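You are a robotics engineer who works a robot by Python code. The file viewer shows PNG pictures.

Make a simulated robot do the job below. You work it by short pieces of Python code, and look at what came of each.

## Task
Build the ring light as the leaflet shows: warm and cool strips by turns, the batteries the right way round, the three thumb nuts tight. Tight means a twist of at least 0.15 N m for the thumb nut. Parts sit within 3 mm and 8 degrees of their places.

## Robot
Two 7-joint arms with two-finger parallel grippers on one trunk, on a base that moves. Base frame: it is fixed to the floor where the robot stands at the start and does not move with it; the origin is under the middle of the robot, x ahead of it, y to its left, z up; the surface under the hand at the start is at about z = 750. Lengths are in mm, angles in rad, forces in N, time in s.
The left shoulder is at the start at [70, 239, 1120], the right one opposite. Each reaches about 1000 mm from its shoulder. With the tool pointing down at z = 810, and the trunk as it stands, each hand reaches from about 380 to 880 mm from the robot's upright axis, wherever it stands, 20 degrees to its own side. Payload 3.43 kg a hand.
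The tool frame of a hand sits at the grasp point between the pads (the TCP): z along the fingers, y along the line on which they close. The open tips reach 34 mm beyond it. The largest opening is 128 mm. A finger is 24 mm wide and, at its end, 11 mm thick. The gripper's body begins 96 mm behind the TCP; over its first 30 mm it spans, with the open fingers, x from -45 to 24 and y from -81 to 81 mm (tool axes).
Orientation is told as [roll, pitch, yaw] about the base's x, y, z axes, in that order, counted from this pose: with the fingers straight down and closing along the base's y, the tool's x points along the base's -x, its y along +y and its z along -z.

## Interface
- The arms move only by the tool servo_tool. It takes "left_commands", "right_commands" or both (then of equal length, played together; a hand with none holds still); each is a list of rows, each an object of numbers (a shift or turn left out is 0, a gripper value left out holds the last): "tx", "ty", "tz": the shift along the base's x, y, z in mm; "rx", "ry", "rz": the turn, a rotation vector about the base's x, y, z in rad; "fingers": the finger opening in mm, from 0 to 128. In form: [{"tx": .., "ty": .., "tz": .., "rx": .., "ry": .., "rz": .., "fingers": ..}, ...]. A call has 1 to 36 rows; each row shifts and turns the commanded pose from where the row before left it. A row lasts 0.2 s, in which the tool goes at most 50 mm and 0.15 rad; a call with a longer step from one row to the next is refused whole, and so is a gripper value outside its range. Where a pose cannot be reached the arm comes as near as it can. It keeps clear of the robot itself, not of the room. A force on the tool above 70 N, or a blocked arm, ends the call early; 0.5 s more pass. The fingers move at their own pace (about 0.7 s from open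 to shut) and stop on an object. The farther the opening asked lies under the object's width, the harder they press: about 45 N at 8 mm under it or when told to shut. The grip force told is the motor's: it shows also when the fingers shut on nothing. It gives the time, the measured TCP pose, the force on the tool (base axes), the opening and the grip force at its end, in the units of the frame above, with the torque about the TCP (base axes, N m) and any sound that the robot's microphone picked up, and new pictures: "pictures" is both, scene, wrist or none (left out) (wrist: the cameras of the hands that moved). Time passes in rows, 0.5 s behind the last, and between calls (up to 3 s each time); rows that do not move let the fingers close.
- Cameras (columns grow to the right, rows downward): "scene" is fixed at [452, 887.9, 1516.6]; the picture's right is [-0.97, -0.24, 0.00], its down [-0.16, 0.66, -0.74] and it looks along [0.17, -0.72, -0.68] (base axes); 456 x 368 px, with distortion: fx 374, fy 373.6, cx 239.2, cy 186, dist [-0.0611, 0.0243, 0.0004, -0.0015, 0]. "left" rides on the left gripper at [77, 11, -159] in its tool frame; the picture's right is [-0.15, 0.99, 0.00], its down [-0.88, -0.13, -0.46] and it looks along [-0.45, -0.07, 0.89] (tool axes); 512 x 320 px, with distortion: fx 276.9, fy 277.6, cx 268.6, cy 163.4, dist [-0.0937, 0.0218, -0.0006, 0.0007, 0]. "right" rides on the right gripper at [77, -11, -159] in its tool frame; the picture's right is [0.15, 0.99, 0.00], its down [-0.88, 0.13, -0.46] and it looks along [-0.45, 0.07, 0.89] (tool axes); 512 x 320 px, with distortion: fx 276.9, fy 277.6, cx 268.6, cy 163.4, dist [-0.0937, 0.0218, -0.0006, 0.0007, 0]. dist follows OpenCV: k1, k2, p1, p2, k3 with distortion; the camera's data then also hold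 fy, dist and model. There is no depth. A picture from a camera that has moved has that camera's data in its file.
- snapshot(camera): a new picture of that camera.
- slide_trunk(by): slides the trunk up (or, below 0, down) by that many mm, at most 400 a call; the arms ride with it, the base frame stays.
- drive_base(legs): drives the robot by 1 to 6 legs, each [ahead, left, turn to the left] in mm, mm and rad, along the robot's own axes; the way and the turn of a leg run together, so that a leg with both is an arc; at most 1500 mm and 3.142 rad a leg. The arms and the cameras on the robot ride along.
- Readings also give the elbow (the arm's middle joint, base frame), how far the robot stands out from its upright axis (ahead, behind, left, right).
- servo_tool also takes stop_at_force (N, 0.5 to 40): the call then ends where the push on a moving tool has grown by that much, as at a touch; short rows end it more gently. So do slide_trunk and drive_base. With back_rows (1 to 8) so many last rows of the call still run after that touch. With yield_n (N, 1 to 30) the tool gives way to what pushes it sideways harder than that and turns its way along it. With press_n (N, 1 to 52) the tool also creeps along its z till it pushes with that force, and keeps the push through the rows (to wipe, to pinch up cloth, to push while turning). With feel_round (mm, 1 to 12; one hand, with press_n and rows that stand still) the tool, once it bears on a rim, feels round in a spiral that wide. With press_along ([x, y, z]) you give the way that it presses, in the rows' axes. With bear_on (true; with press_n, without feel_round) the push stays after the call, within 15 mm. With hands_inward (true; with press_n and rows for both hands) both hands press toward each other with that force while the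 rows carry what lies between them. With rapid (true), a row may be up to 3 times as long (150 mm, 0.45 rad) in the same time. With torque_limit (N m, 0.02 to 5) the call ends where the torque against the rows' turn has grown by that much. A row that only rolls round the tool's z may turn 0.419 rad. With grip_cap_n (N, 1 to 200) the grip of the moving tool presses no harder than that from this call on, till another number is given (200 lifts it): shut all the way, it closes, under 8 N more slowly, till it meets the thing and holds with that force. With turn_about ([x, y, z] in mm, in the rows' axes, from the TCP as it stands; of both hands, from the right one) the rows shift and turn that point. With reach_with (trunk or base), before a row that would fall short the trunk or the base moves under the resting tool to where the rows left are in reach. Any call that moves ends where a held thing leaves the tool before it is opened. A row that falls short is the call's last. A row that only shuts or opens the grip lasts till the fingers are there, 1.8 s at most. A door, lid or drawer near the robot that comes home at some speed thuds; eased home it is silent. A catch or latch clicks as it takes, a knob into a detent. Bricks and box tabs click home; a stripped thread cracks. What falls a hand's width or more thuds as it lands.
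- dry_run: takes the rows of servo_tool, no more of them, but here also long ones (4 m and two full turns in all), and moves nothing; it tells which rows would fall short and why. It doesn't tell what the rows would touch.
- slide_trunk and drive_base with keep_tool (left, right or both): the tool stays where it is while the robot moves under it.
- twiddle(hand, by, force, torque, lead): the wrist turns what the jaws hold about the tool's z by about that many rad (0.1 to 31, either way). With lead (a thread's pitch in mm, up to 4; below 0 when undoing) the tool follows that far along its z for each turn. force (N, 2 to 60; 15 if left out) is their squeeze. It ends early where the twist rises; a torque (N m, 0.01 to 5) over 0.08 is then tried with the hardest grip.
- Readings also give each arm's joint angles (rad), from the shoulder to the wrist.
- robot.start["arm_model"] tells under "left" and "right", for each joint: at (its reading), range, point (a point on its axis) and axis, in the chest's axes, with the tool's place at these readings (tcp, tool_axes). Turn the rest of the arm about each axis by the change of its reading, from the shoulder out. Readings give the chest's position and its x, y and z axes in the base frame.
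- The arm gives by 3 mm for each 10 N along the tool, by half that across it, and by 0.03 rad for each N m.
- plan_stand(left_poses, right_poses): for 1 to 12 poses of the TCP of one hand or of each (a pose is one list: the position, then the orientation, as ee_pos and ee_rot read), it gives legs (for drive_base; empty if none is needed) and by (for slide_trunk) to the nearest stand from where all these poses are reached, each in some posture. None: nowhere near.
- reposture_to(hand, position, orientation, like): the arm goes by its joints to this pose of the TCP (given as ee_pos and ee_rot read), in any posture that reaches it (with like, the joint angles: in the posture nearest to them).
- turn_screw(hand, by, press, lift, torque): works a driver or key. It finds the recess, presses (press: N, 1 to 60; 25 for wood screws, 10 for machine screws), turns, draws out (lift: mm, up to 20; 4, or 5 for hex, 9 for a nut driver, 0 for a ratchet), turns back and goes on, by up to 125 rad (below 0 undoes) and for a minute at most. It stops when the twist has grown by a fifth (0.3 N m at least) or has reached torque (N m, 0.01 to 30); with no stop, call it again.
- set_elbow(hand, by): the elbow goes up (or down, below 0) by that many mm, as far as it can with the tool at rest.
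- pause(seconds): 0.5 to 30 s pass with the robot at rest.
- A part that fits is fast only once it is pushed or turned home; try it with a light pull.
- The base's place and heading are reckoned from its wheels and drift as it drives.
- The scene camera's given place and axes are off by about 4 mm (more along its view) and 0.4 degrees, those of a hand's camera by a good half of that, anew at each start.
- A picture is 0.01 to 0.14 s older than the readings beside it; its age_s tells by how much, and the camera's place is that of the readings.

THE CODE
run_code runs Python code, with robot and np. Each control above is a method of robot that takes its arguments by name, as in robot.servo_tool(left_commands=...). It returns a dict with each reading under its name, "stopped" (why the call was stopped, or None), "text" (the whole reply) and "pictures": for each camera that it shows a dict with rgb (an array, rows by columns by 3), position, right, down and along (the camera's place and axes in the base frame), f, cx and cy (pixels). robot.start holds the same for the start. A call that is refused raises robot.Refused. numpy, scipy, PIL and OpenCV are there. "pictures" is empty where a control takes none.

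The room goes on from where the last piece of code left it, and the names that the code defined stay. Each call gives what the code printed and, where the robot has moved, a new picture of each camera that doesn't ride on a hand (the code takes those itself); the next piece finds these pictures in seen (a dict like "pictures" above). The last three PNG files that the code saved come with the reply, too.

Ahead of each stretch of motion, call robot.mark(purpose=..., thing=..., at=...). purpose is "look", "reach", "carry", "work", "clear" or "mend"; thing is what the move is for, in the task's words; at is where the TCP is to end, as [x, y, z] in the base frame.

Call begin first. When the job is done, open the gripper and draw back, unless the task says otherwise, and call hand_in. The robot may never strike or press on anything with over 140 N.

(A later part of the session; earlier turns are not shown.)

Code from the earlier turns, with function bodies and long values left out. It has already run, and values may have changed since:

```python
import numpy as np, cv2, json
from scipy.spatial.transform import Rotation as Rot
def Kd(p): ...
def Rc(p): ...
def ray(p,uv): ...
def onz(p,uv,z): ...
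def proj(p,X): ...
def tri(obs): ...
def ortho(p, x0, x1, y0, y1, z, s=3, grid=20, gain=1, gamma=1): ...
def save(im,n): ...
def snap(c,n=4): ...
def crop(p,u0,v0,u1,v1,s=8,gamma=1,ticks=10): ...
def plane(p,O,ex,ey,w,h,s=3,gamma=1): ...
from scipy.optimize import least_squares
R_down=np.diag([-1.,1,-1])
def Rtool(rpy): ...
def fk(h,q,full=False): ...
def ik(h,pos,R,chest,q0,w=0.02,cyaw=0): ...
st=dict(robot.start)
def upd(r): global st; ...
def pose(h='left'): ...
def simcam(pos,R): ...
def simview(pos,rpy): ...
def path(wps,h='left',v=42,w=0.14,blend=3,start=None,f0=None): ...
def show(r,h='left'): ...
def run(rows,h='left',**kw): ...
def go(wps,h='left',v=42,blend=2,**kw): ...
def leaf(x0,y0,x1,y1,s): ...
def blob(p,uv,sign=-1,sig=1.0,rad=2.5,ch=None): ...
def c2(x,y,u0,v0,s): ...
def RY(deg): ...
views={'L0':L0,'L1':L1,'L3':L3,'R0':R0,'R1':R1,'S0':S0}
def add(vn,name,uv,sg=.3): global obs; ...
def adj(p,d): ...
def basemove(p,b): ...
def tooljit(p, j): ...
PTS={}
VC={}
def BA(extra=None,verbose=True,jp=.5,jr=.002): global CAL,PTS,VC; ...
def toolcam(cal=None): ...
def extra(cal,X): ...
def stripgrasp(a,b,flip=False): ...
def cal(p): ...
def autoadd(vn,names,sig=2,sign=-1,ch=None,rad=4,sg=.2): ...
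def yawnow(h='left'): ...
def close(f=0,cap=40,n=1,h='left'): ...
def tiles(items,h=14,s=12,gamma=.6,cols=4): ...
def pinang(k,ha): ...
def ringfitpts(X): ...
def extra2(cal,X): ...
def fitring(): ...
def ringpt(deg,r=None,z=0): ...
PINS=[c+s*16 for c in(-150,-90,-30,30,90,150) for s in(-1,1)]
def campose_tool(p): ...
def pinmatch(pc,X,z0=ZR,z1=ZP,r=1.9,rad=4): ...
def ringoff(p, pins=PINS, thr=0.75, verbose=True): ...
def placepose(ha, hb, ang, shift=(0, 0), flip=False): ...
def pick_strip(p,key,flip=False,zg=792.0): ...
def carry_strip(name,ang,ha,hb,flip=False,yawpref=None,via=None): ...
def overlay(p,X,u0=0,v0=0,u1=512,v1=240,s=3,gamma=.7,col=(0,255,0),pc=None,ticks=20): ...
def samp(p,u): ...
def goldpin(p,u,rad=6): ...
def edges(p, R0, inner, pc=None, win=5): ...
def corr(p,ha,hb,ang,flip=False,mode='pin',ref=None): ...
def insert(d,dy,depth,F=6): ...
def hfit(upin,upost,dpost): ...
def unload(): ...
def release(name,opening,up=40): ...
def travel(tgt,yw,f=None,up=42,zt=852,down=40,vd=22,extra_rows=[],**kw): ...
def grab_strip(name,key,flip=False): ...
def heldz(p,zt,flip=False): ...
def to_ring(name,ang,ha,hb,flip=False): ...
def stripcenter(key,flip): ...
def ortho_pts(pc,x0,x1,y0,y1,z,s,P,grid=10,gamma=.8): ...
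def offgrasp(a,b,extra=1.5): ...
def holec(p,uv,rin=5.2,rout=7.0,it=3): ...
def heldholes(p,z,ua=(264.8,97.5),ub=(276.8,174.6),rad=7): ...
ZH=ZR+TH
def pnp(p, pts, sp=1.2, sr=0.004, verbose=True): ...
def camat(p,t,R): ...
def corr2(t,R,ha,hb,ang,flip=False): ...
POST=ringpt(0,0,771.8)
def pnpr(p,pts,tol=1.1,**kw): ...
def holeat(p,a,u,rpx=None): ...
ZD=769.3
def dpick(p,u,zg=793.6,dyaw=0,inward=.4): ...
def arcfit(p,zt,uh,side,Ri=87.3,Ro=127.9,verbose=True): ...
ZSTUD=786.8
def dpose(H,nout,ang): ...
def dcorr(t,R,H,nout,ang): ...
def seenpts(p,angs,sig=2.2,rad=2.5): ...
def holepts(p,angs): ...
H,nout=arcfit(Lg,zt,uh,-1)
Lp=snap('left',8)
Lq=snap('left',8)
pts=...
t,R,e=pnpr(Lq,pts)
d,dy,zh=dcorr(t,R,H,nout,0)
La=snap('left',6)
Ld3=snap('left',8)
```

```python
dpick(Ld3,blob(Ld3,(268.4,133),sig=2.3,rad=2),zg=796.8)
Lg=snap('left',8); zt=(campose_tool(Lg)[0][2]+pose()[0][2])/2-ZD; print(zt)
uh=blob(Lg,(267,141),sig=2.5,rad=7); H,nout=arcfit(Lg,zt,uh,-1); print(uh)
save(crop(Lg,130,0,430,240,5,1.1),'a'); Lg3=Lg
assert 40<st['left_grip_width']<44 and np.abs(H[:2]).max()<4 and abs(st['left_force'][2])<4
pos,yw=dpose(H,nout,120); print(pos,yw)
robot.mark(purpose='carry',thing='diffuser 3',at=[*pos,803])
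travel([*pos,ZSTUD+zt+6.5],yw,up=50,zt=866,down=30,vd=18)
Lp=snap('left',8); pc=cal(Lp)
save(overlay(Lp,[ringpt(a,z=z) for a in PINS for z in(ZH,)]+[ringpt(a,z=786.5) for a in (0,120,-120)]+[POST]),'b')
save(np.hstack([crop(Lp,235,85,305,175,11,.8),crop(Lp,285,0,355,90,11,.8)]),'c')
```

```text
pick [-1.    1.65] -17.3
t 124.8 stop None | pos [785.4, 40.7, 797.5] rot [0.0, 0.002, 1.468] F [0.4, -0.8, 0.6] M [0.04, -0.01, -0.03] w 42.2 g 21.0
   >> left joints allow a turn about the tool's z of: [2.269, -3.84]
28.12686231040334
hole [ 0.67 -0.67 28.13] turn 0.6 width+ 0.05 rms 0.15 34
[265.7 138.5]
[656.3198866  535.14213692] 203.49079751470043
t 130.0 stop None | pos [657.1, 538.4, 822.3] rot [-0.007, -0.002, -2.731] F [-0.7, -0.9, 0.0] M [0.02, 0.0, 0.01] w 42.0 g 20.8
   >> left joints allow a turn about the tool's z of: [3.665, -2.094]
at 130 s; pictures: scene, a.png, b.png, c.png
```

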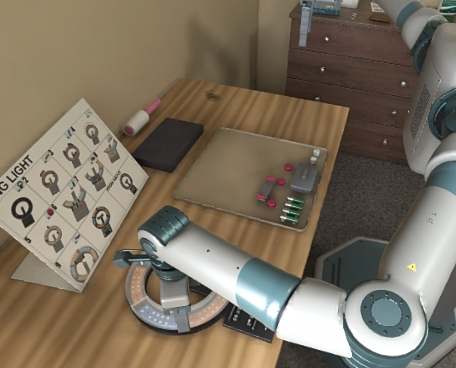

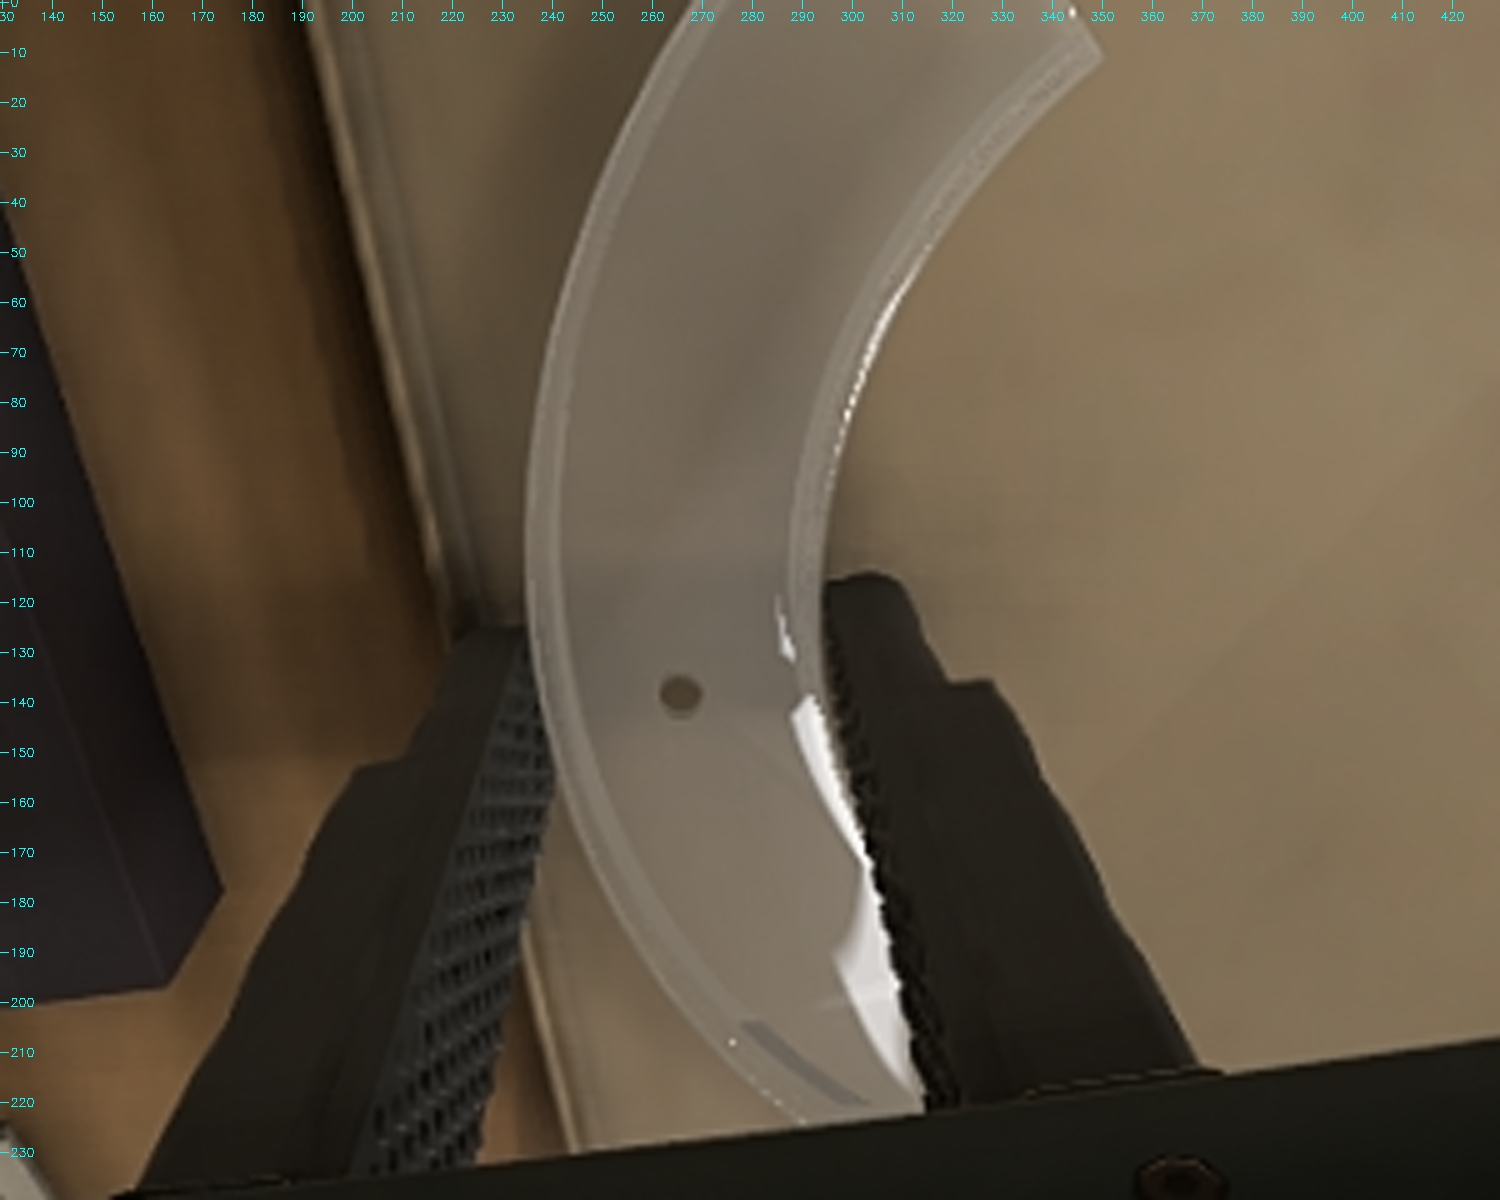

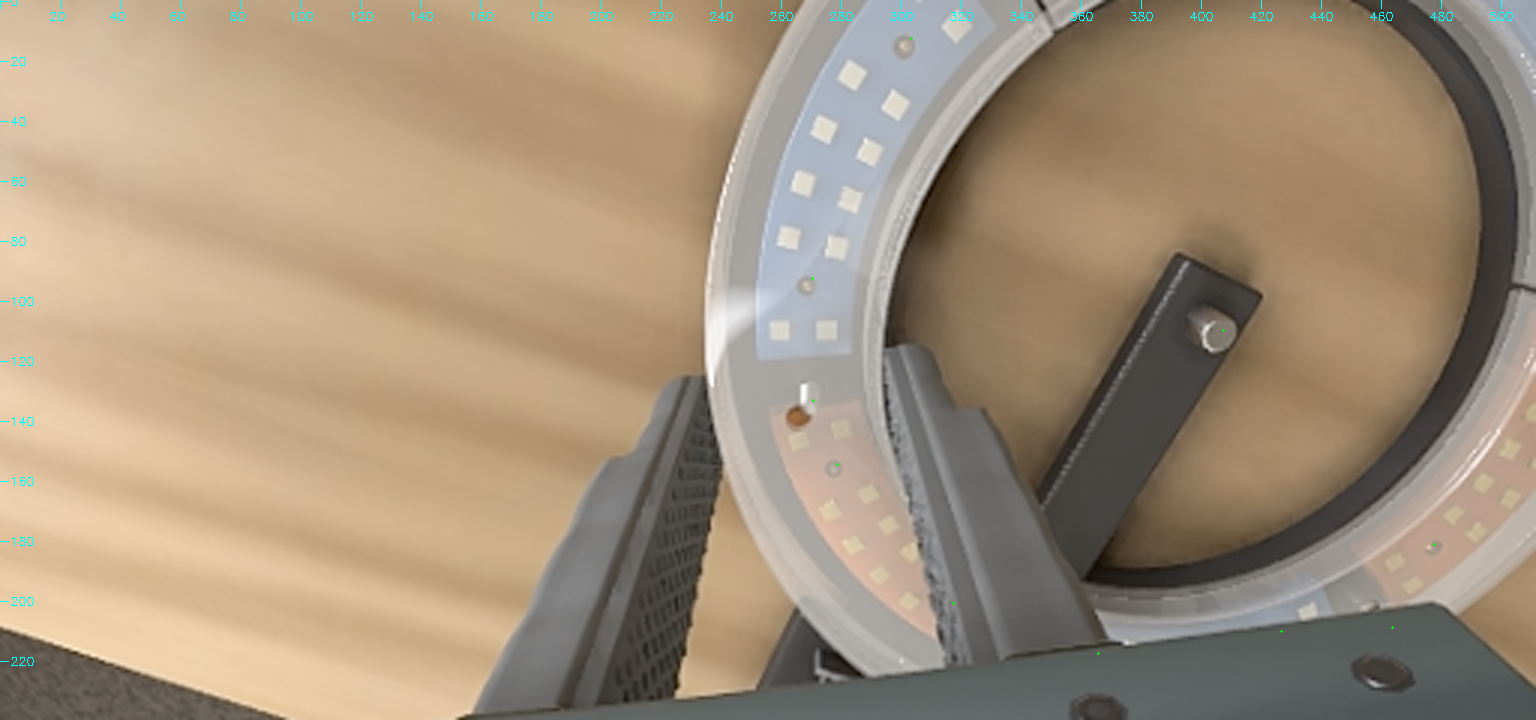

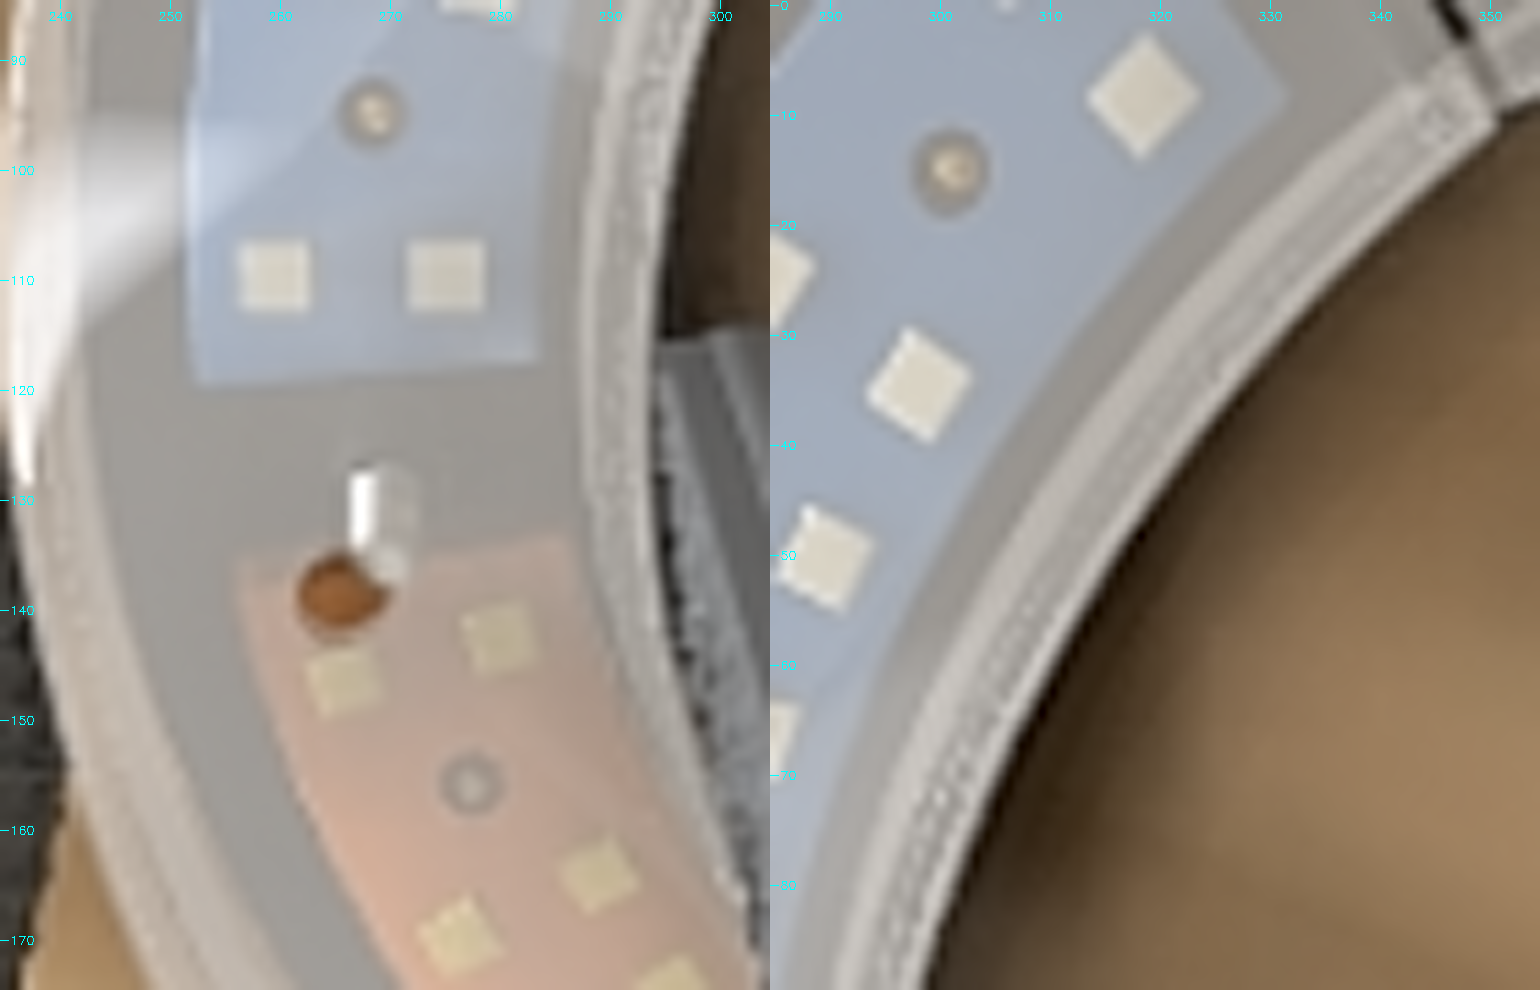

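```python
pts=[(ringpt(106,z=ZH),(268.4,94.9),.35),(ringpt(134,z=ZH),(277.4,155.7),.35),(ringpt(74,z=ZH),(301.0,15.2),.35),(ringpt(-106,z=ZH),(477.2,182.3),.6),(POST,(406.3,111.8),.7)]
t,R,e=pnpr(Lp,pts); d,dy,zh=dcorr(t,R,H,nout,120)
assert e<1.2 and np.linalg.norm(d)<4.5
r=insert(d,dy,zh-775.8+7,10)
Lq=snap('left',8)
save(crop(Lq,180,0,480,240,5,.8),'a')
```

```text
pnp [ 2.02 -0.8   0.05] [ 0.0029  0.     -0.0039] res [[0.2, -0.1], [-0.1, 0.5], [0.2, -0.2], [-0.4, 0.0], [-0.7, -0.5]]
correction [-0.11 -2.45] yaw 0.08 hole z 794.5
t 132.7 stop stopped in row 11 (left hand): the force on the tool changed by as much as was asked; the commanded pose now lies on the row's line, as far along as the tool got | pos [655.5, 535.3, 805.7] rot [-0.004, 0.006, -2.733] F [2.1, 1.0, 0.9] M [0.03, -0.04, -0.01] w 42.0 g 20.9
   >> left joints allow a turn about the tool's z of: [3.665, -2.094]
   >> stopped in row 11 (left hand): the force on the tool changed by as much as was asked; the commanded pose now lies on the row's line, as far along as the tool got
at 133 s; pictures: scene, a.png
```

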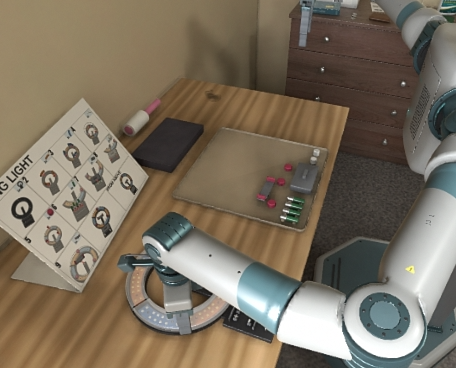

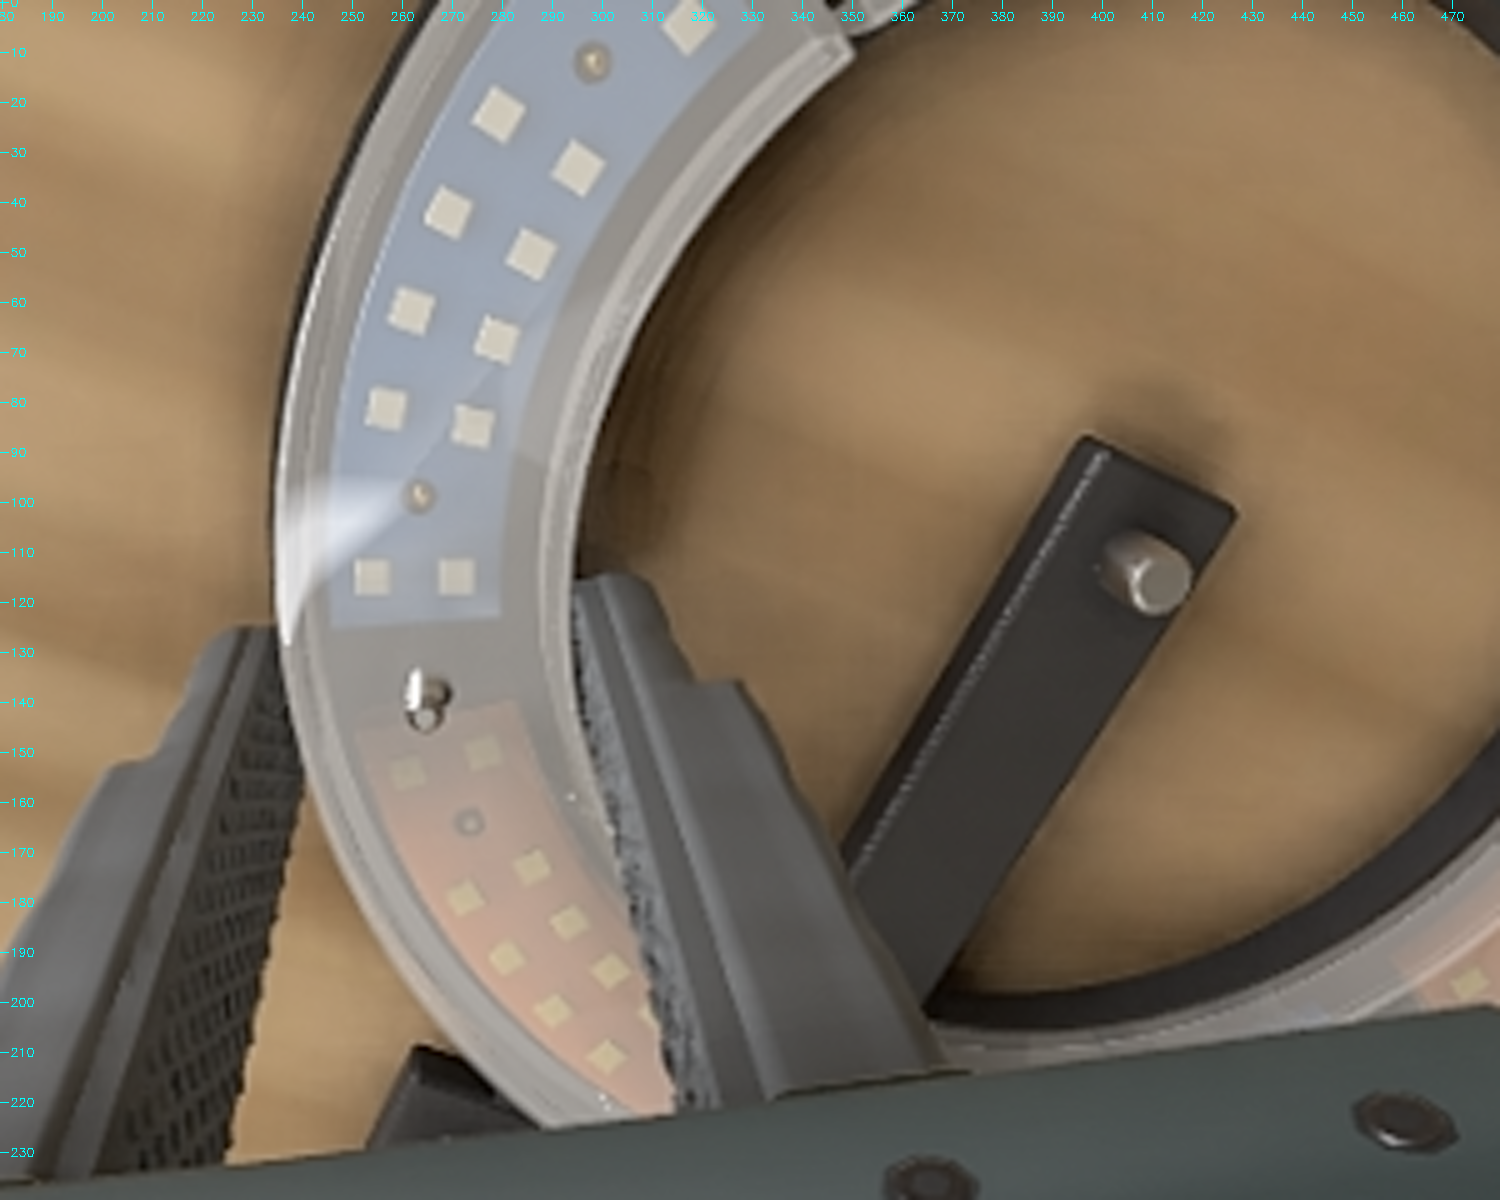

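```python
pts=[(ringpt(106,z=ZH),(263.4,98.8),.35),(ringpt(134,z=ZH),(273.4,163.9),.35),(ringpt(74,z=ZH),(298.1,12.0),.35),(POST,(411.6,117.4),.6)]
t,R,e=pnpr(Lq,pts); d,dy,zh=dcorr(t,R,H,nout,120)
assert abs(dy)<.9 and zh<778.8
release('diffuser 3',52)
robot.mark(purpose='reach',thing='thumb nut 1',at=[540,131.6,791])
travel([539.5,131.6,826],171,f=35,up=45,zt=862,down=25)
Ln=snap('left',8); views['L16']=Ln
save(overlay(Ln,[PTS['nut1'],PTS['nut2'],PTS['nut3']],gamma=.9),'a')
save(ortho(cal(Ln),430,620,-70,210,765,5.3,10,gamma=.9),'b')
```

```text
pnp [ 1.49 -0.22  0.25] [ 0.0023  0.0013 -0.0013] res [[0.0, -0.2], [-0.2, 0.5], [0.3, 0.0], [-0.5, -1.0]]
correction [0.32 1.28] yaw -0.02 hole z 777.3
t 133.4 stop None | pos [653.9, 533.3, 805.1] rot [-0.001, -0.001, -2.732] F [-0.2, -0.1, 0.3] M [0.04, 0.04, 0.0] w 52.0 g 0.1
   >> left joints allow a turn about the tool's z of: [3.665, -2.094]
t 137.6 stop None | pos [539.0, 133.9, 826.4] rot [-0.006, 0.0, 2.985] F [-0.7, 0.4, 0.7] M [0.0, -0.03, -0.02] w 35.0 g 0.1
   >> left joints allow a turn about the tool's z of: [4.363, -1.571]
at 138 s; pictures: scene, a.png, b.png
```

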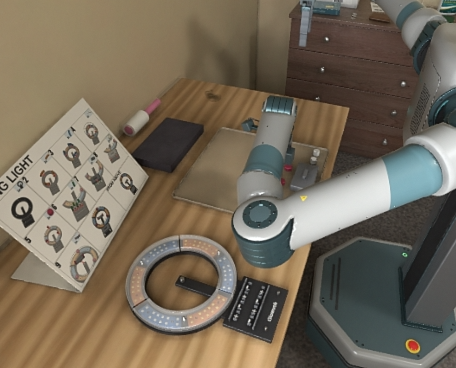

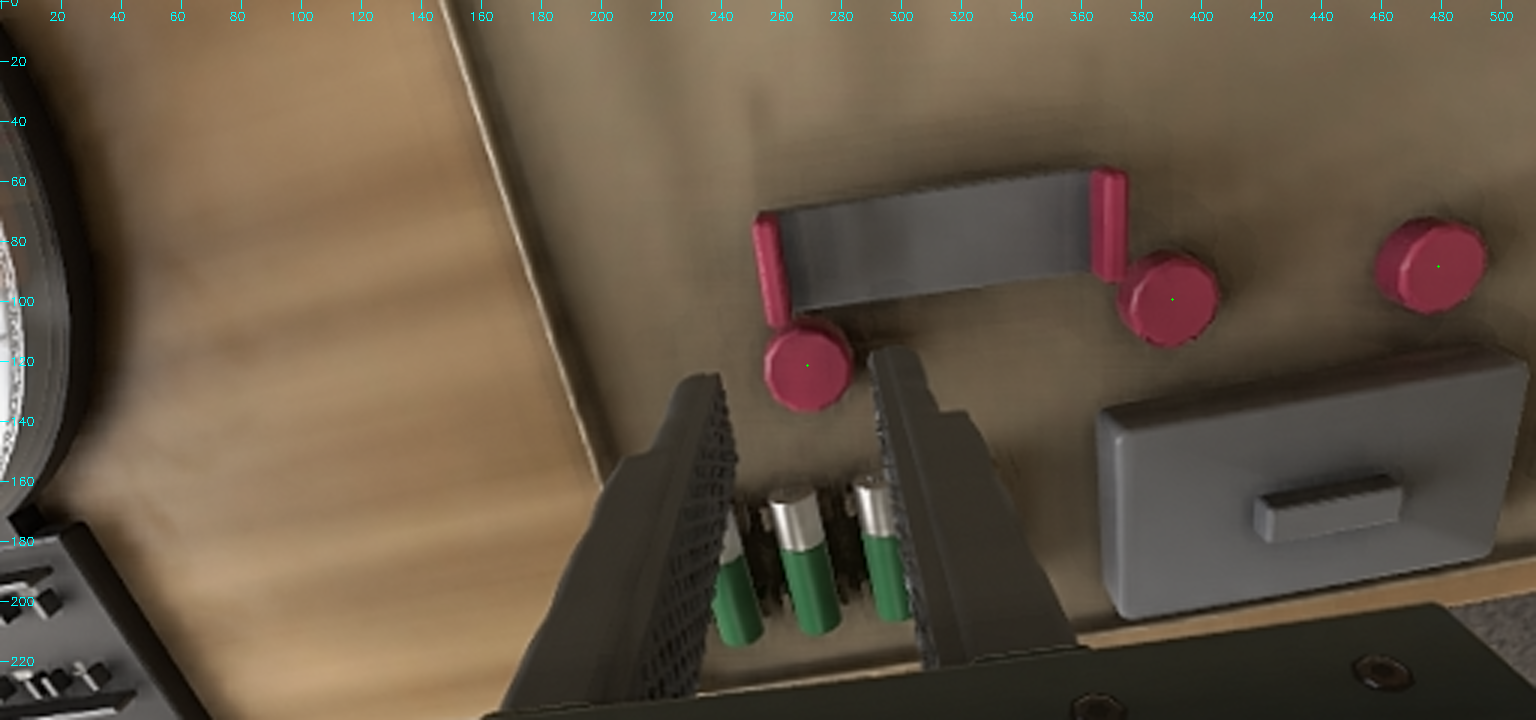

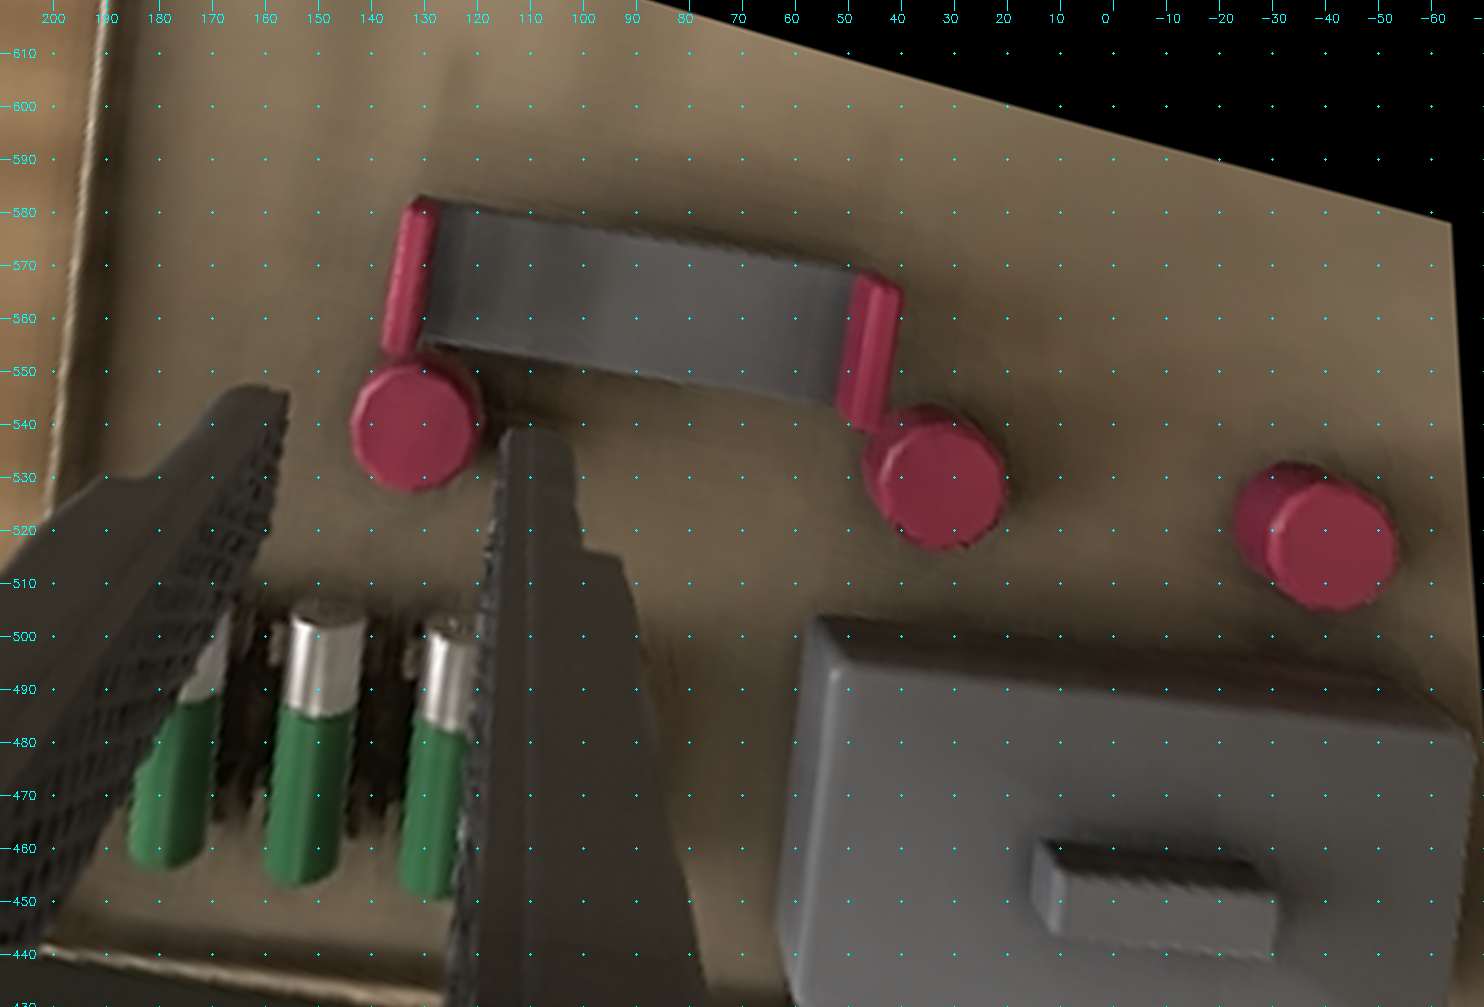

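```python
ZN=764.3
def redmask(im): 
    s=im.sum(-1)+15; return np.clip(((im[...,0]-im[...,1])/s-.13)/.12,0,1)
def nutfit(p,pc,X0,ztop,up=1,r=11.8,h=9.6,arcs=None,verbose=True):
    # fit centre from the silhouette of the top rim on the side away from the camera
    X0=np.array(X0[:2],float); zr=ztop-up*.8
    for it in range(3):
        away=X0-np.array(pc['position'][:2]); a0=np.arctan2(away[1],away[0]); rows=[]
        for a in a0+np.radians(arcs if arcs is not None else np.arange(-85,86,5.)):
            n=np.array([np.cos(a),np.sin(a)]); tt=np.arange(-4,4.01,.1)
            m=redmask(samp(p,proj(pc,np.c_[X0+(r+tt)[:,None]*n,np.full(len(tt),zr)])[None])[0])
            if m[:5].mean()>.8 and m[-5:].mean()<.2: rows.append((*n,tt[0]+.1*m.sum()))
        rows=np.array(rows); s=least_squares(lambda x:np.r_[rows[:,:2]@x[:2]+x[2]-rows[:,2],x[2]*1.5],[0,0,0],loss='soft_l1',f_scale=.3); X0=X0+s.x[:2]
    if verbose: print('nut',X0.round(2),'r',(r+s.x[2]).round(2),'n',len(rows),'rms',np.std(s.fun).round(2))
    return X0
pc=cal(Ln)
for k in('nut3','nut2','nut1'): X=nutfit(Ln,pc,PTS[k],ZN)
def descend_grip(p,X,zg,cap=30,dyaw=0,f=0.):
    tp,TR=campose_tool(p); d=np.array(X[:2])-tp[:2]; dz=zg-(tp[2]+pose()[0][2])/2; print('pick',d.round(2),round(dz,1))
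    return run([dict(tx=d[0]*.6,ty=d[1]*.6,tz=dz*.2,rz=np.radians(dyaw)),dict(tx=d[0]*.4,ty=d[1]*.4,tz=dz*.35),dict(tz=dz*.3),dict(tz=dz*.15),dict(fingers=f)],grip_cap_n=cap)
descend_grip(Ln,X,791.6)
Lg=snap('left',8); zt=(campose_tool(Lg)[0][2]+pose()[0][2])/2-ZN; print(zt)
HN=nutfit(Lg,toolcam(),[0,0],zt,up=-1,arcs=np.arange(-55,56,5.))
save(crop(Lg,215,95,325,175,12,.8),'a')
```

```text
nut [516.01 -42.51] r 12.57 n 35 rms 0.25
nut [527.99  31.52] r 12.67 n 35 rms 0.26
nut [538.45 131.93] r 12.03 n 35 rms 0.23
pick [-0.37 -1.21] -34.7
t 139.5 stop None | pos [540.0, 131.1, 790.6] rot [-0.007, -0.004, 2.987] F [0.2, 0.3, -0.5] M [0.0, 0.01, -0.01] w 23.9 g 26.7
   >> left joints allow a turn about the tool's z of: [4.363, -1.745]
26.73450975330684
nut [-0.49 -0.08] r 11.86 n 23 rms 0.18
at 140 s; pictures: scene, a.png
```

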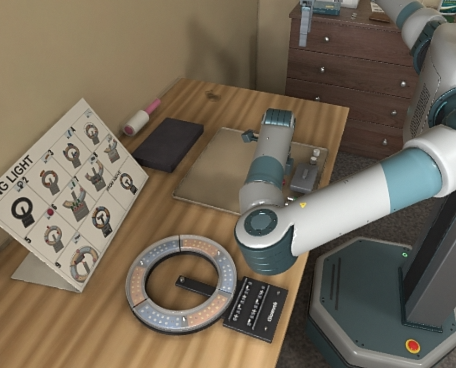

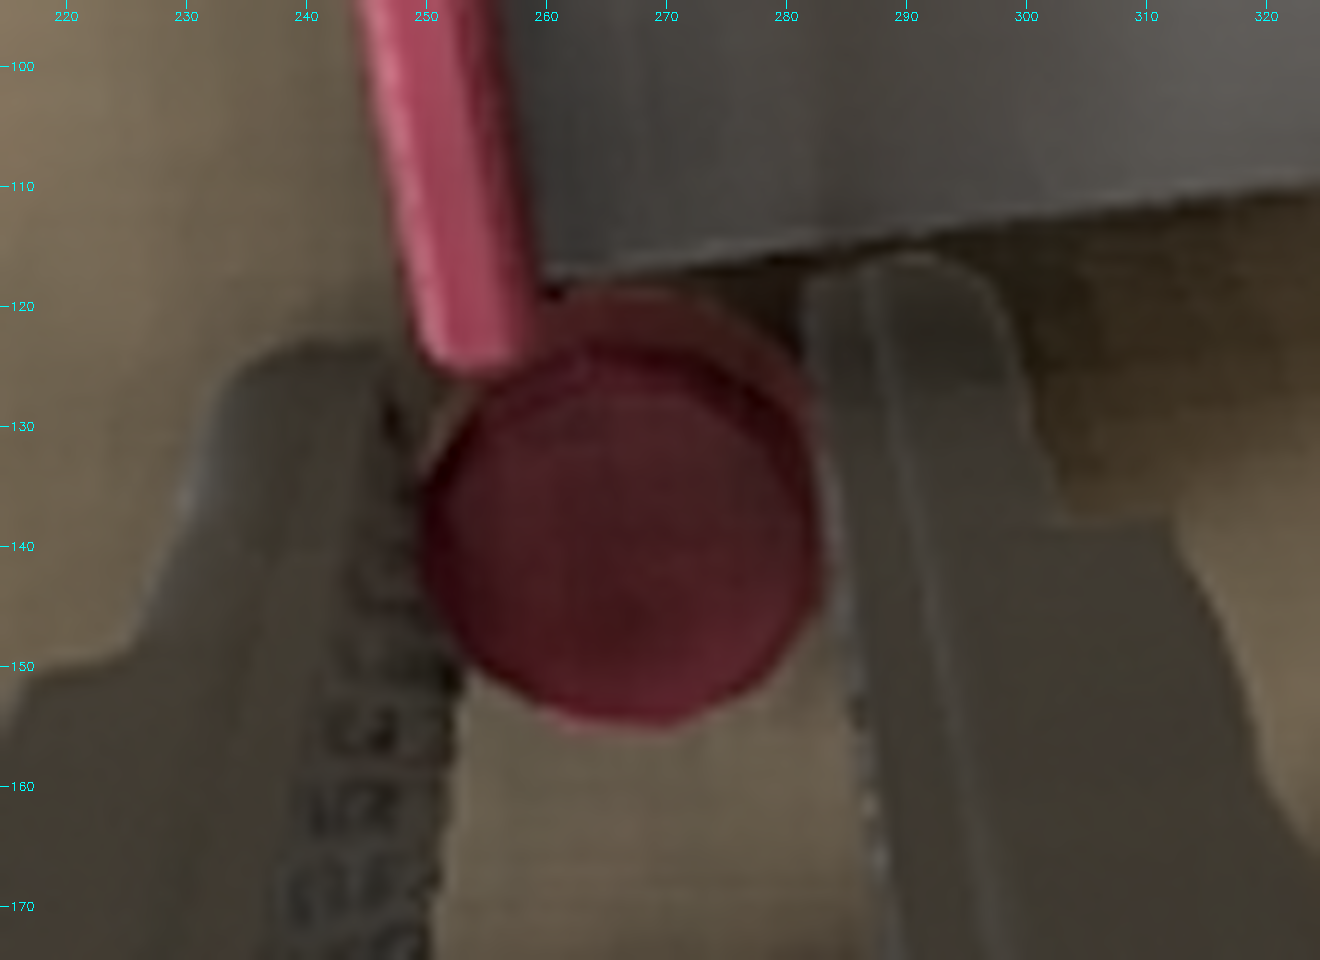

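```python
def to_stud(name,ang,HN,zt,yw):
    pos=ringpt(ang)[:2]-(RY(yw)@np.r_[HN,0])[:2]
    robot.mark(purpose='carry',thing=name,at=[*pos,ZSTUD+zt+9.6])
    return travel([*pos,ZSTUD+zt+9.6+5],yw,up=52,zt=862,down=28,vd=18)
to_stud('thumb nut 1',-120,HN,zt,285)
Lp=snap('left',8); pc=cal(Lp)
HN=nutfit(Lp,toolcam(),[0,0],zt,up=-1,arcs=np.arange(-55,56,5.))
save(overlay(Lp,[ringpt(a,z=z) for a in PINS for z in(ZH,)]+[ringpt(a,z=786.5) for a in (0,120,-120)]+[POST]),'b')
```

```text
t 144.1 stop None | pos [632.1, 353.2, 827.8] rot [0.003, 0.006, -1.313] F [0.0, -0.5, -0.2] M [0.02, 0.01, 0.0] w 23.9 g 26.2
   >> left joints allow a turn about the tool's z of: [5.585, -0.349]
nut [-0.28 -0.31] r 11.98 n 23 rms 0.18
at 144 s; pictures: scene, b.png
```

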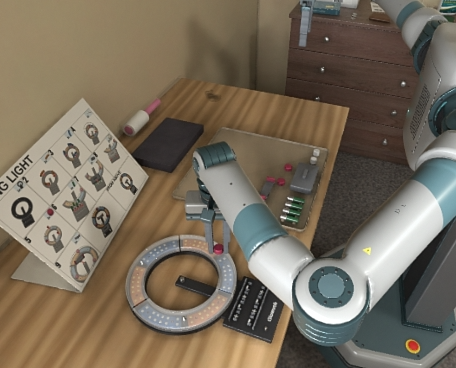

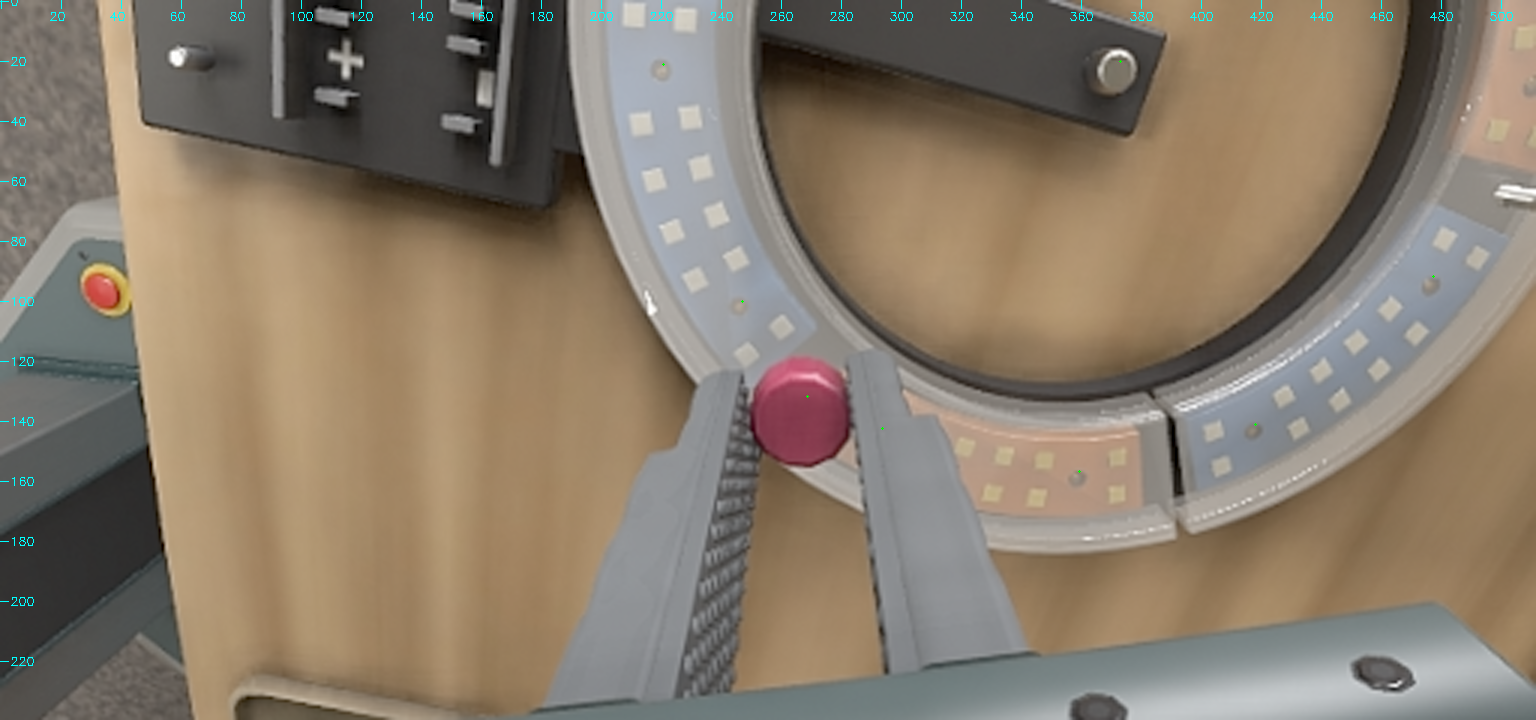

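```python
def pinsthrough(p,angs,pc=None,rad=4):
    pc=pc or cal(p); out=[]
    for a in angs:
        X=ringpt(a,z=ZH); u=proj(pc,X); warm=(np.floor(a/60)%2==0)
        if not(6<u[0]<506 and 6<u[1]<230): continue
        rpx=2.5*277/np.linalg.norm(X-pc['position'])
        out.append((X,blob(p,u,sig=rpx*.75,rad=rad,ch=[1,0,-.6] if warm else [-.6,0,1]),.4))
    return out
def ncorr(t,R,HN,zt,ang):
    b=t+R@np.r_[HN,zt+9.6]; d=ringpt(ang)[:2]-b[:2]; tilt=Rot.from_matrix(R@R_down).as_euler('xyz')
    print('correction',d.round(2),'nut bottom',b[2].round(1),'tilt',tilt[:2].round(4)); return d,b[2],tilt
pts=pinsthrough(Lp,[-166,-134,-74,-46,-14]); print([u.round(1) for _,u,_ in pts])
t,R,e=pnpr(Lp,pts); d,zb,tilt=ncorr(t,R,HN,zt,-120)
save(tiles([(Lp,u) for _,u,_ in pts],h=10,s=14,gamma=1,cols=5),'a')
```

```text
[array([219.7,  23.1]), array([245.7, 101.8]), array([359. , 159.3]), array([417.2, 143.3]), array([476.5,  94.9])]
pnp [ 0.65  1.36 -1.09] [0.0016 0.0005 0.0036] res [[-0.0, -0.1], [0.5, 0.3], [-0.7, -0.2], [0.1, 0.2], [0.1, -0.4]]
correction [ 0.77 -0.18] nut bottom 790.4 tilt [0.0038 0.0051]
at 144 s; pictures: a.png
```

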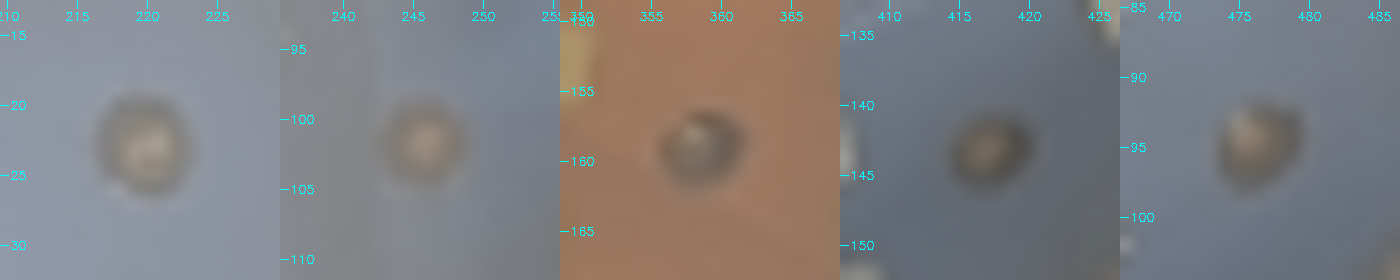

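```python
print(campose_tool(Lp)[0],t,pose()[0],ringpt(-120))
r=run([dict(tx=d[0],ty=d[1],tz=-1.,rx=-tilt[0]*.6,ry=-tilt[1]*.6)]+[dict(tz=-1.8)]*6,stop_at_force=4)
def nutstate(ang,angs,zt,HN=None):
    p=snap('left',6); pts=pinsthrough(p,angs); t,R,e=pnpr(p,pts,verbose=False) if False else pnpr(p,pts)
    h=nutfit(p,toolcam(),[0,0],zt,up=-1,arcs=np.arange(-55,56,5.)); ncorr(t,R,h,zt,ang); return p,t,R
Lq,t,R=nutstate(-120,[-166,-134,-74,-46,-14],zt)
save(crop(Lq,170,60,370,200,7,.8),'a')
```

```text
[632.32257345 350.05565136 827.82091035] [632.97390228 351.4170501  826.72887005] [632.1 353.2 827.8] [633.6025768  351.10255846   0.        ]
t 145.7 stop stopped in row 6 (left hand): the force on the tool changed by as much as was asked; the commanded pose now lies on the row's line, as far along as the tool got | pos [634.2, 352.8, 824.7] rot [0.006, 0.003, -1.313] F [0.3, 0.7, 0.8] M [0.03, 0.05, -0.01] w 23.9 g 26.0
   >> left joints allow a turn about the tool's z of: [5.585, -0.349]
   >> stopped in row 6 (left hand): the force on the tool changed by as much as was asked; the commanded pose now lies on the row's line, as far along as the tool got
pnp [ 2.34 -0.26 -0.77] [ 0.0006 -0.0007  0.0032] res [[0.1, -0.1], [0.5, 0.5], [-0.7, -0.2], [0.1, 0.1], [0.1, -0.3]]
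nut [-0.33  0.  ] r 11.84 n 23 rms 0.13
correction [-1.41  0.76] nut bottom 787.9 tilt [0.0025 0.0007]
at 146 s; pictures: scene, a.png
```

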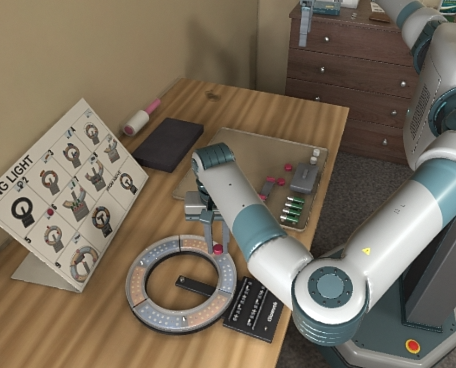

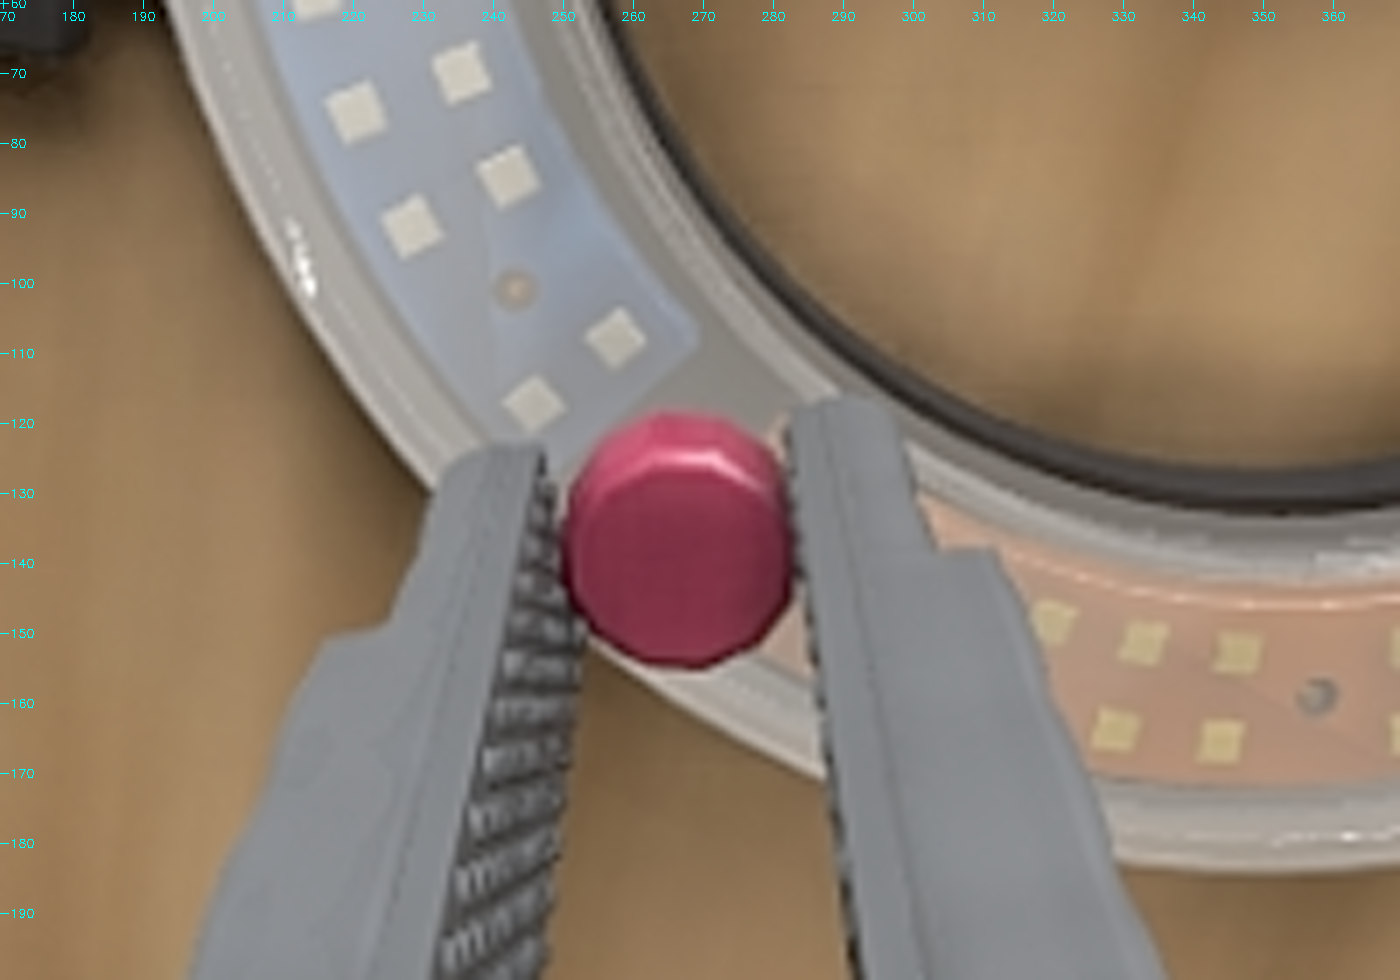

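```python
r=run([dict(tx=-1.4,ty=.75,tz=.5),{},dict(tz=-1.5),dict(tz=-1.5),dict(tz=-1.),{},{}])
Lq,t,R=nutstate(-120,[-166,-134,-74,-46,-14],zt)
```

```text
t 147.2 stop None | pos [632.7, 353.7, 824.4] rot [0.007, 0.005, -1.313] F [-0.8, 1.1, 8.6] M [0.04, 0.07, -0.02] w 23.9 g 26.6
   >> left joints allow a turn about the tool's z of: [5.585, -0.349]
pnp [ 1.02 -0.22 -0.36] [ 0.0004 -0.0005  0.0019] res [[0.0, -0.1], [0.4, 0.3], [-0.6, -0.1], [0.1, 0.3], [0.1, -0.4]]
nut [-0.34  0.05] r 11.83 n 23 rms 0.13
correction [-0.82 -0.57] nut bottom 787.6 tilt [0.005  0.0023]
at 147 s; pictures: scene
```

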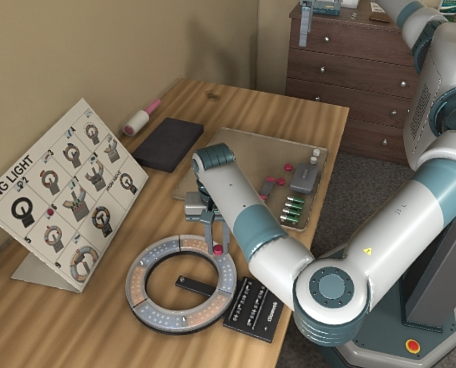

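```python
robot.mark(purpose='work',thing='thumb nut 1',at=[633,352,816])
r=run([dict(rz=-.2)]+[dict(rz=-.4)]*11+[dict(rz=-.2)],press_n=6,torque_limit=.12)
Lq=snap('left',6); pc=cal(Lq)
print([(a,proj(pc,ringpt(a,z=ZH)).round()) for a in PINS])
save(overlay(Lq,[ringpt(a,z=z) for a in PINS for z in(ZH,)]+[ringpt(a,z=786.5) for a in (0,120,-120)]+[POST]),'b')
```

```text
t 151.2 stop None | pos [632.4, 351.9, 817.4] rot [0.003, 0.009, 0.169] F [-3.8, -2.0, 6.4] M [-0.1, 0.04, 0.01] w 23.9 g 26.4
   >> left joints allow a turn about the tool's z of: [0.873, -5.061]
[(-166, array([369.,  78.])), (-134, array([293., 107.])), (-106, array([251., 156.])), (-74, array([244., 214.])), (-46, array([265., 253.])), (-14, array([309., 278.])), (14, array([355., 282.])), (46, array([409., 266.])), (74, array([450., 236.])), (106, array([478., 186.])), (134, array([475., 136.])), (166, array([433.,  90.]))]
at 151 s; pictures: scene, b.png
```

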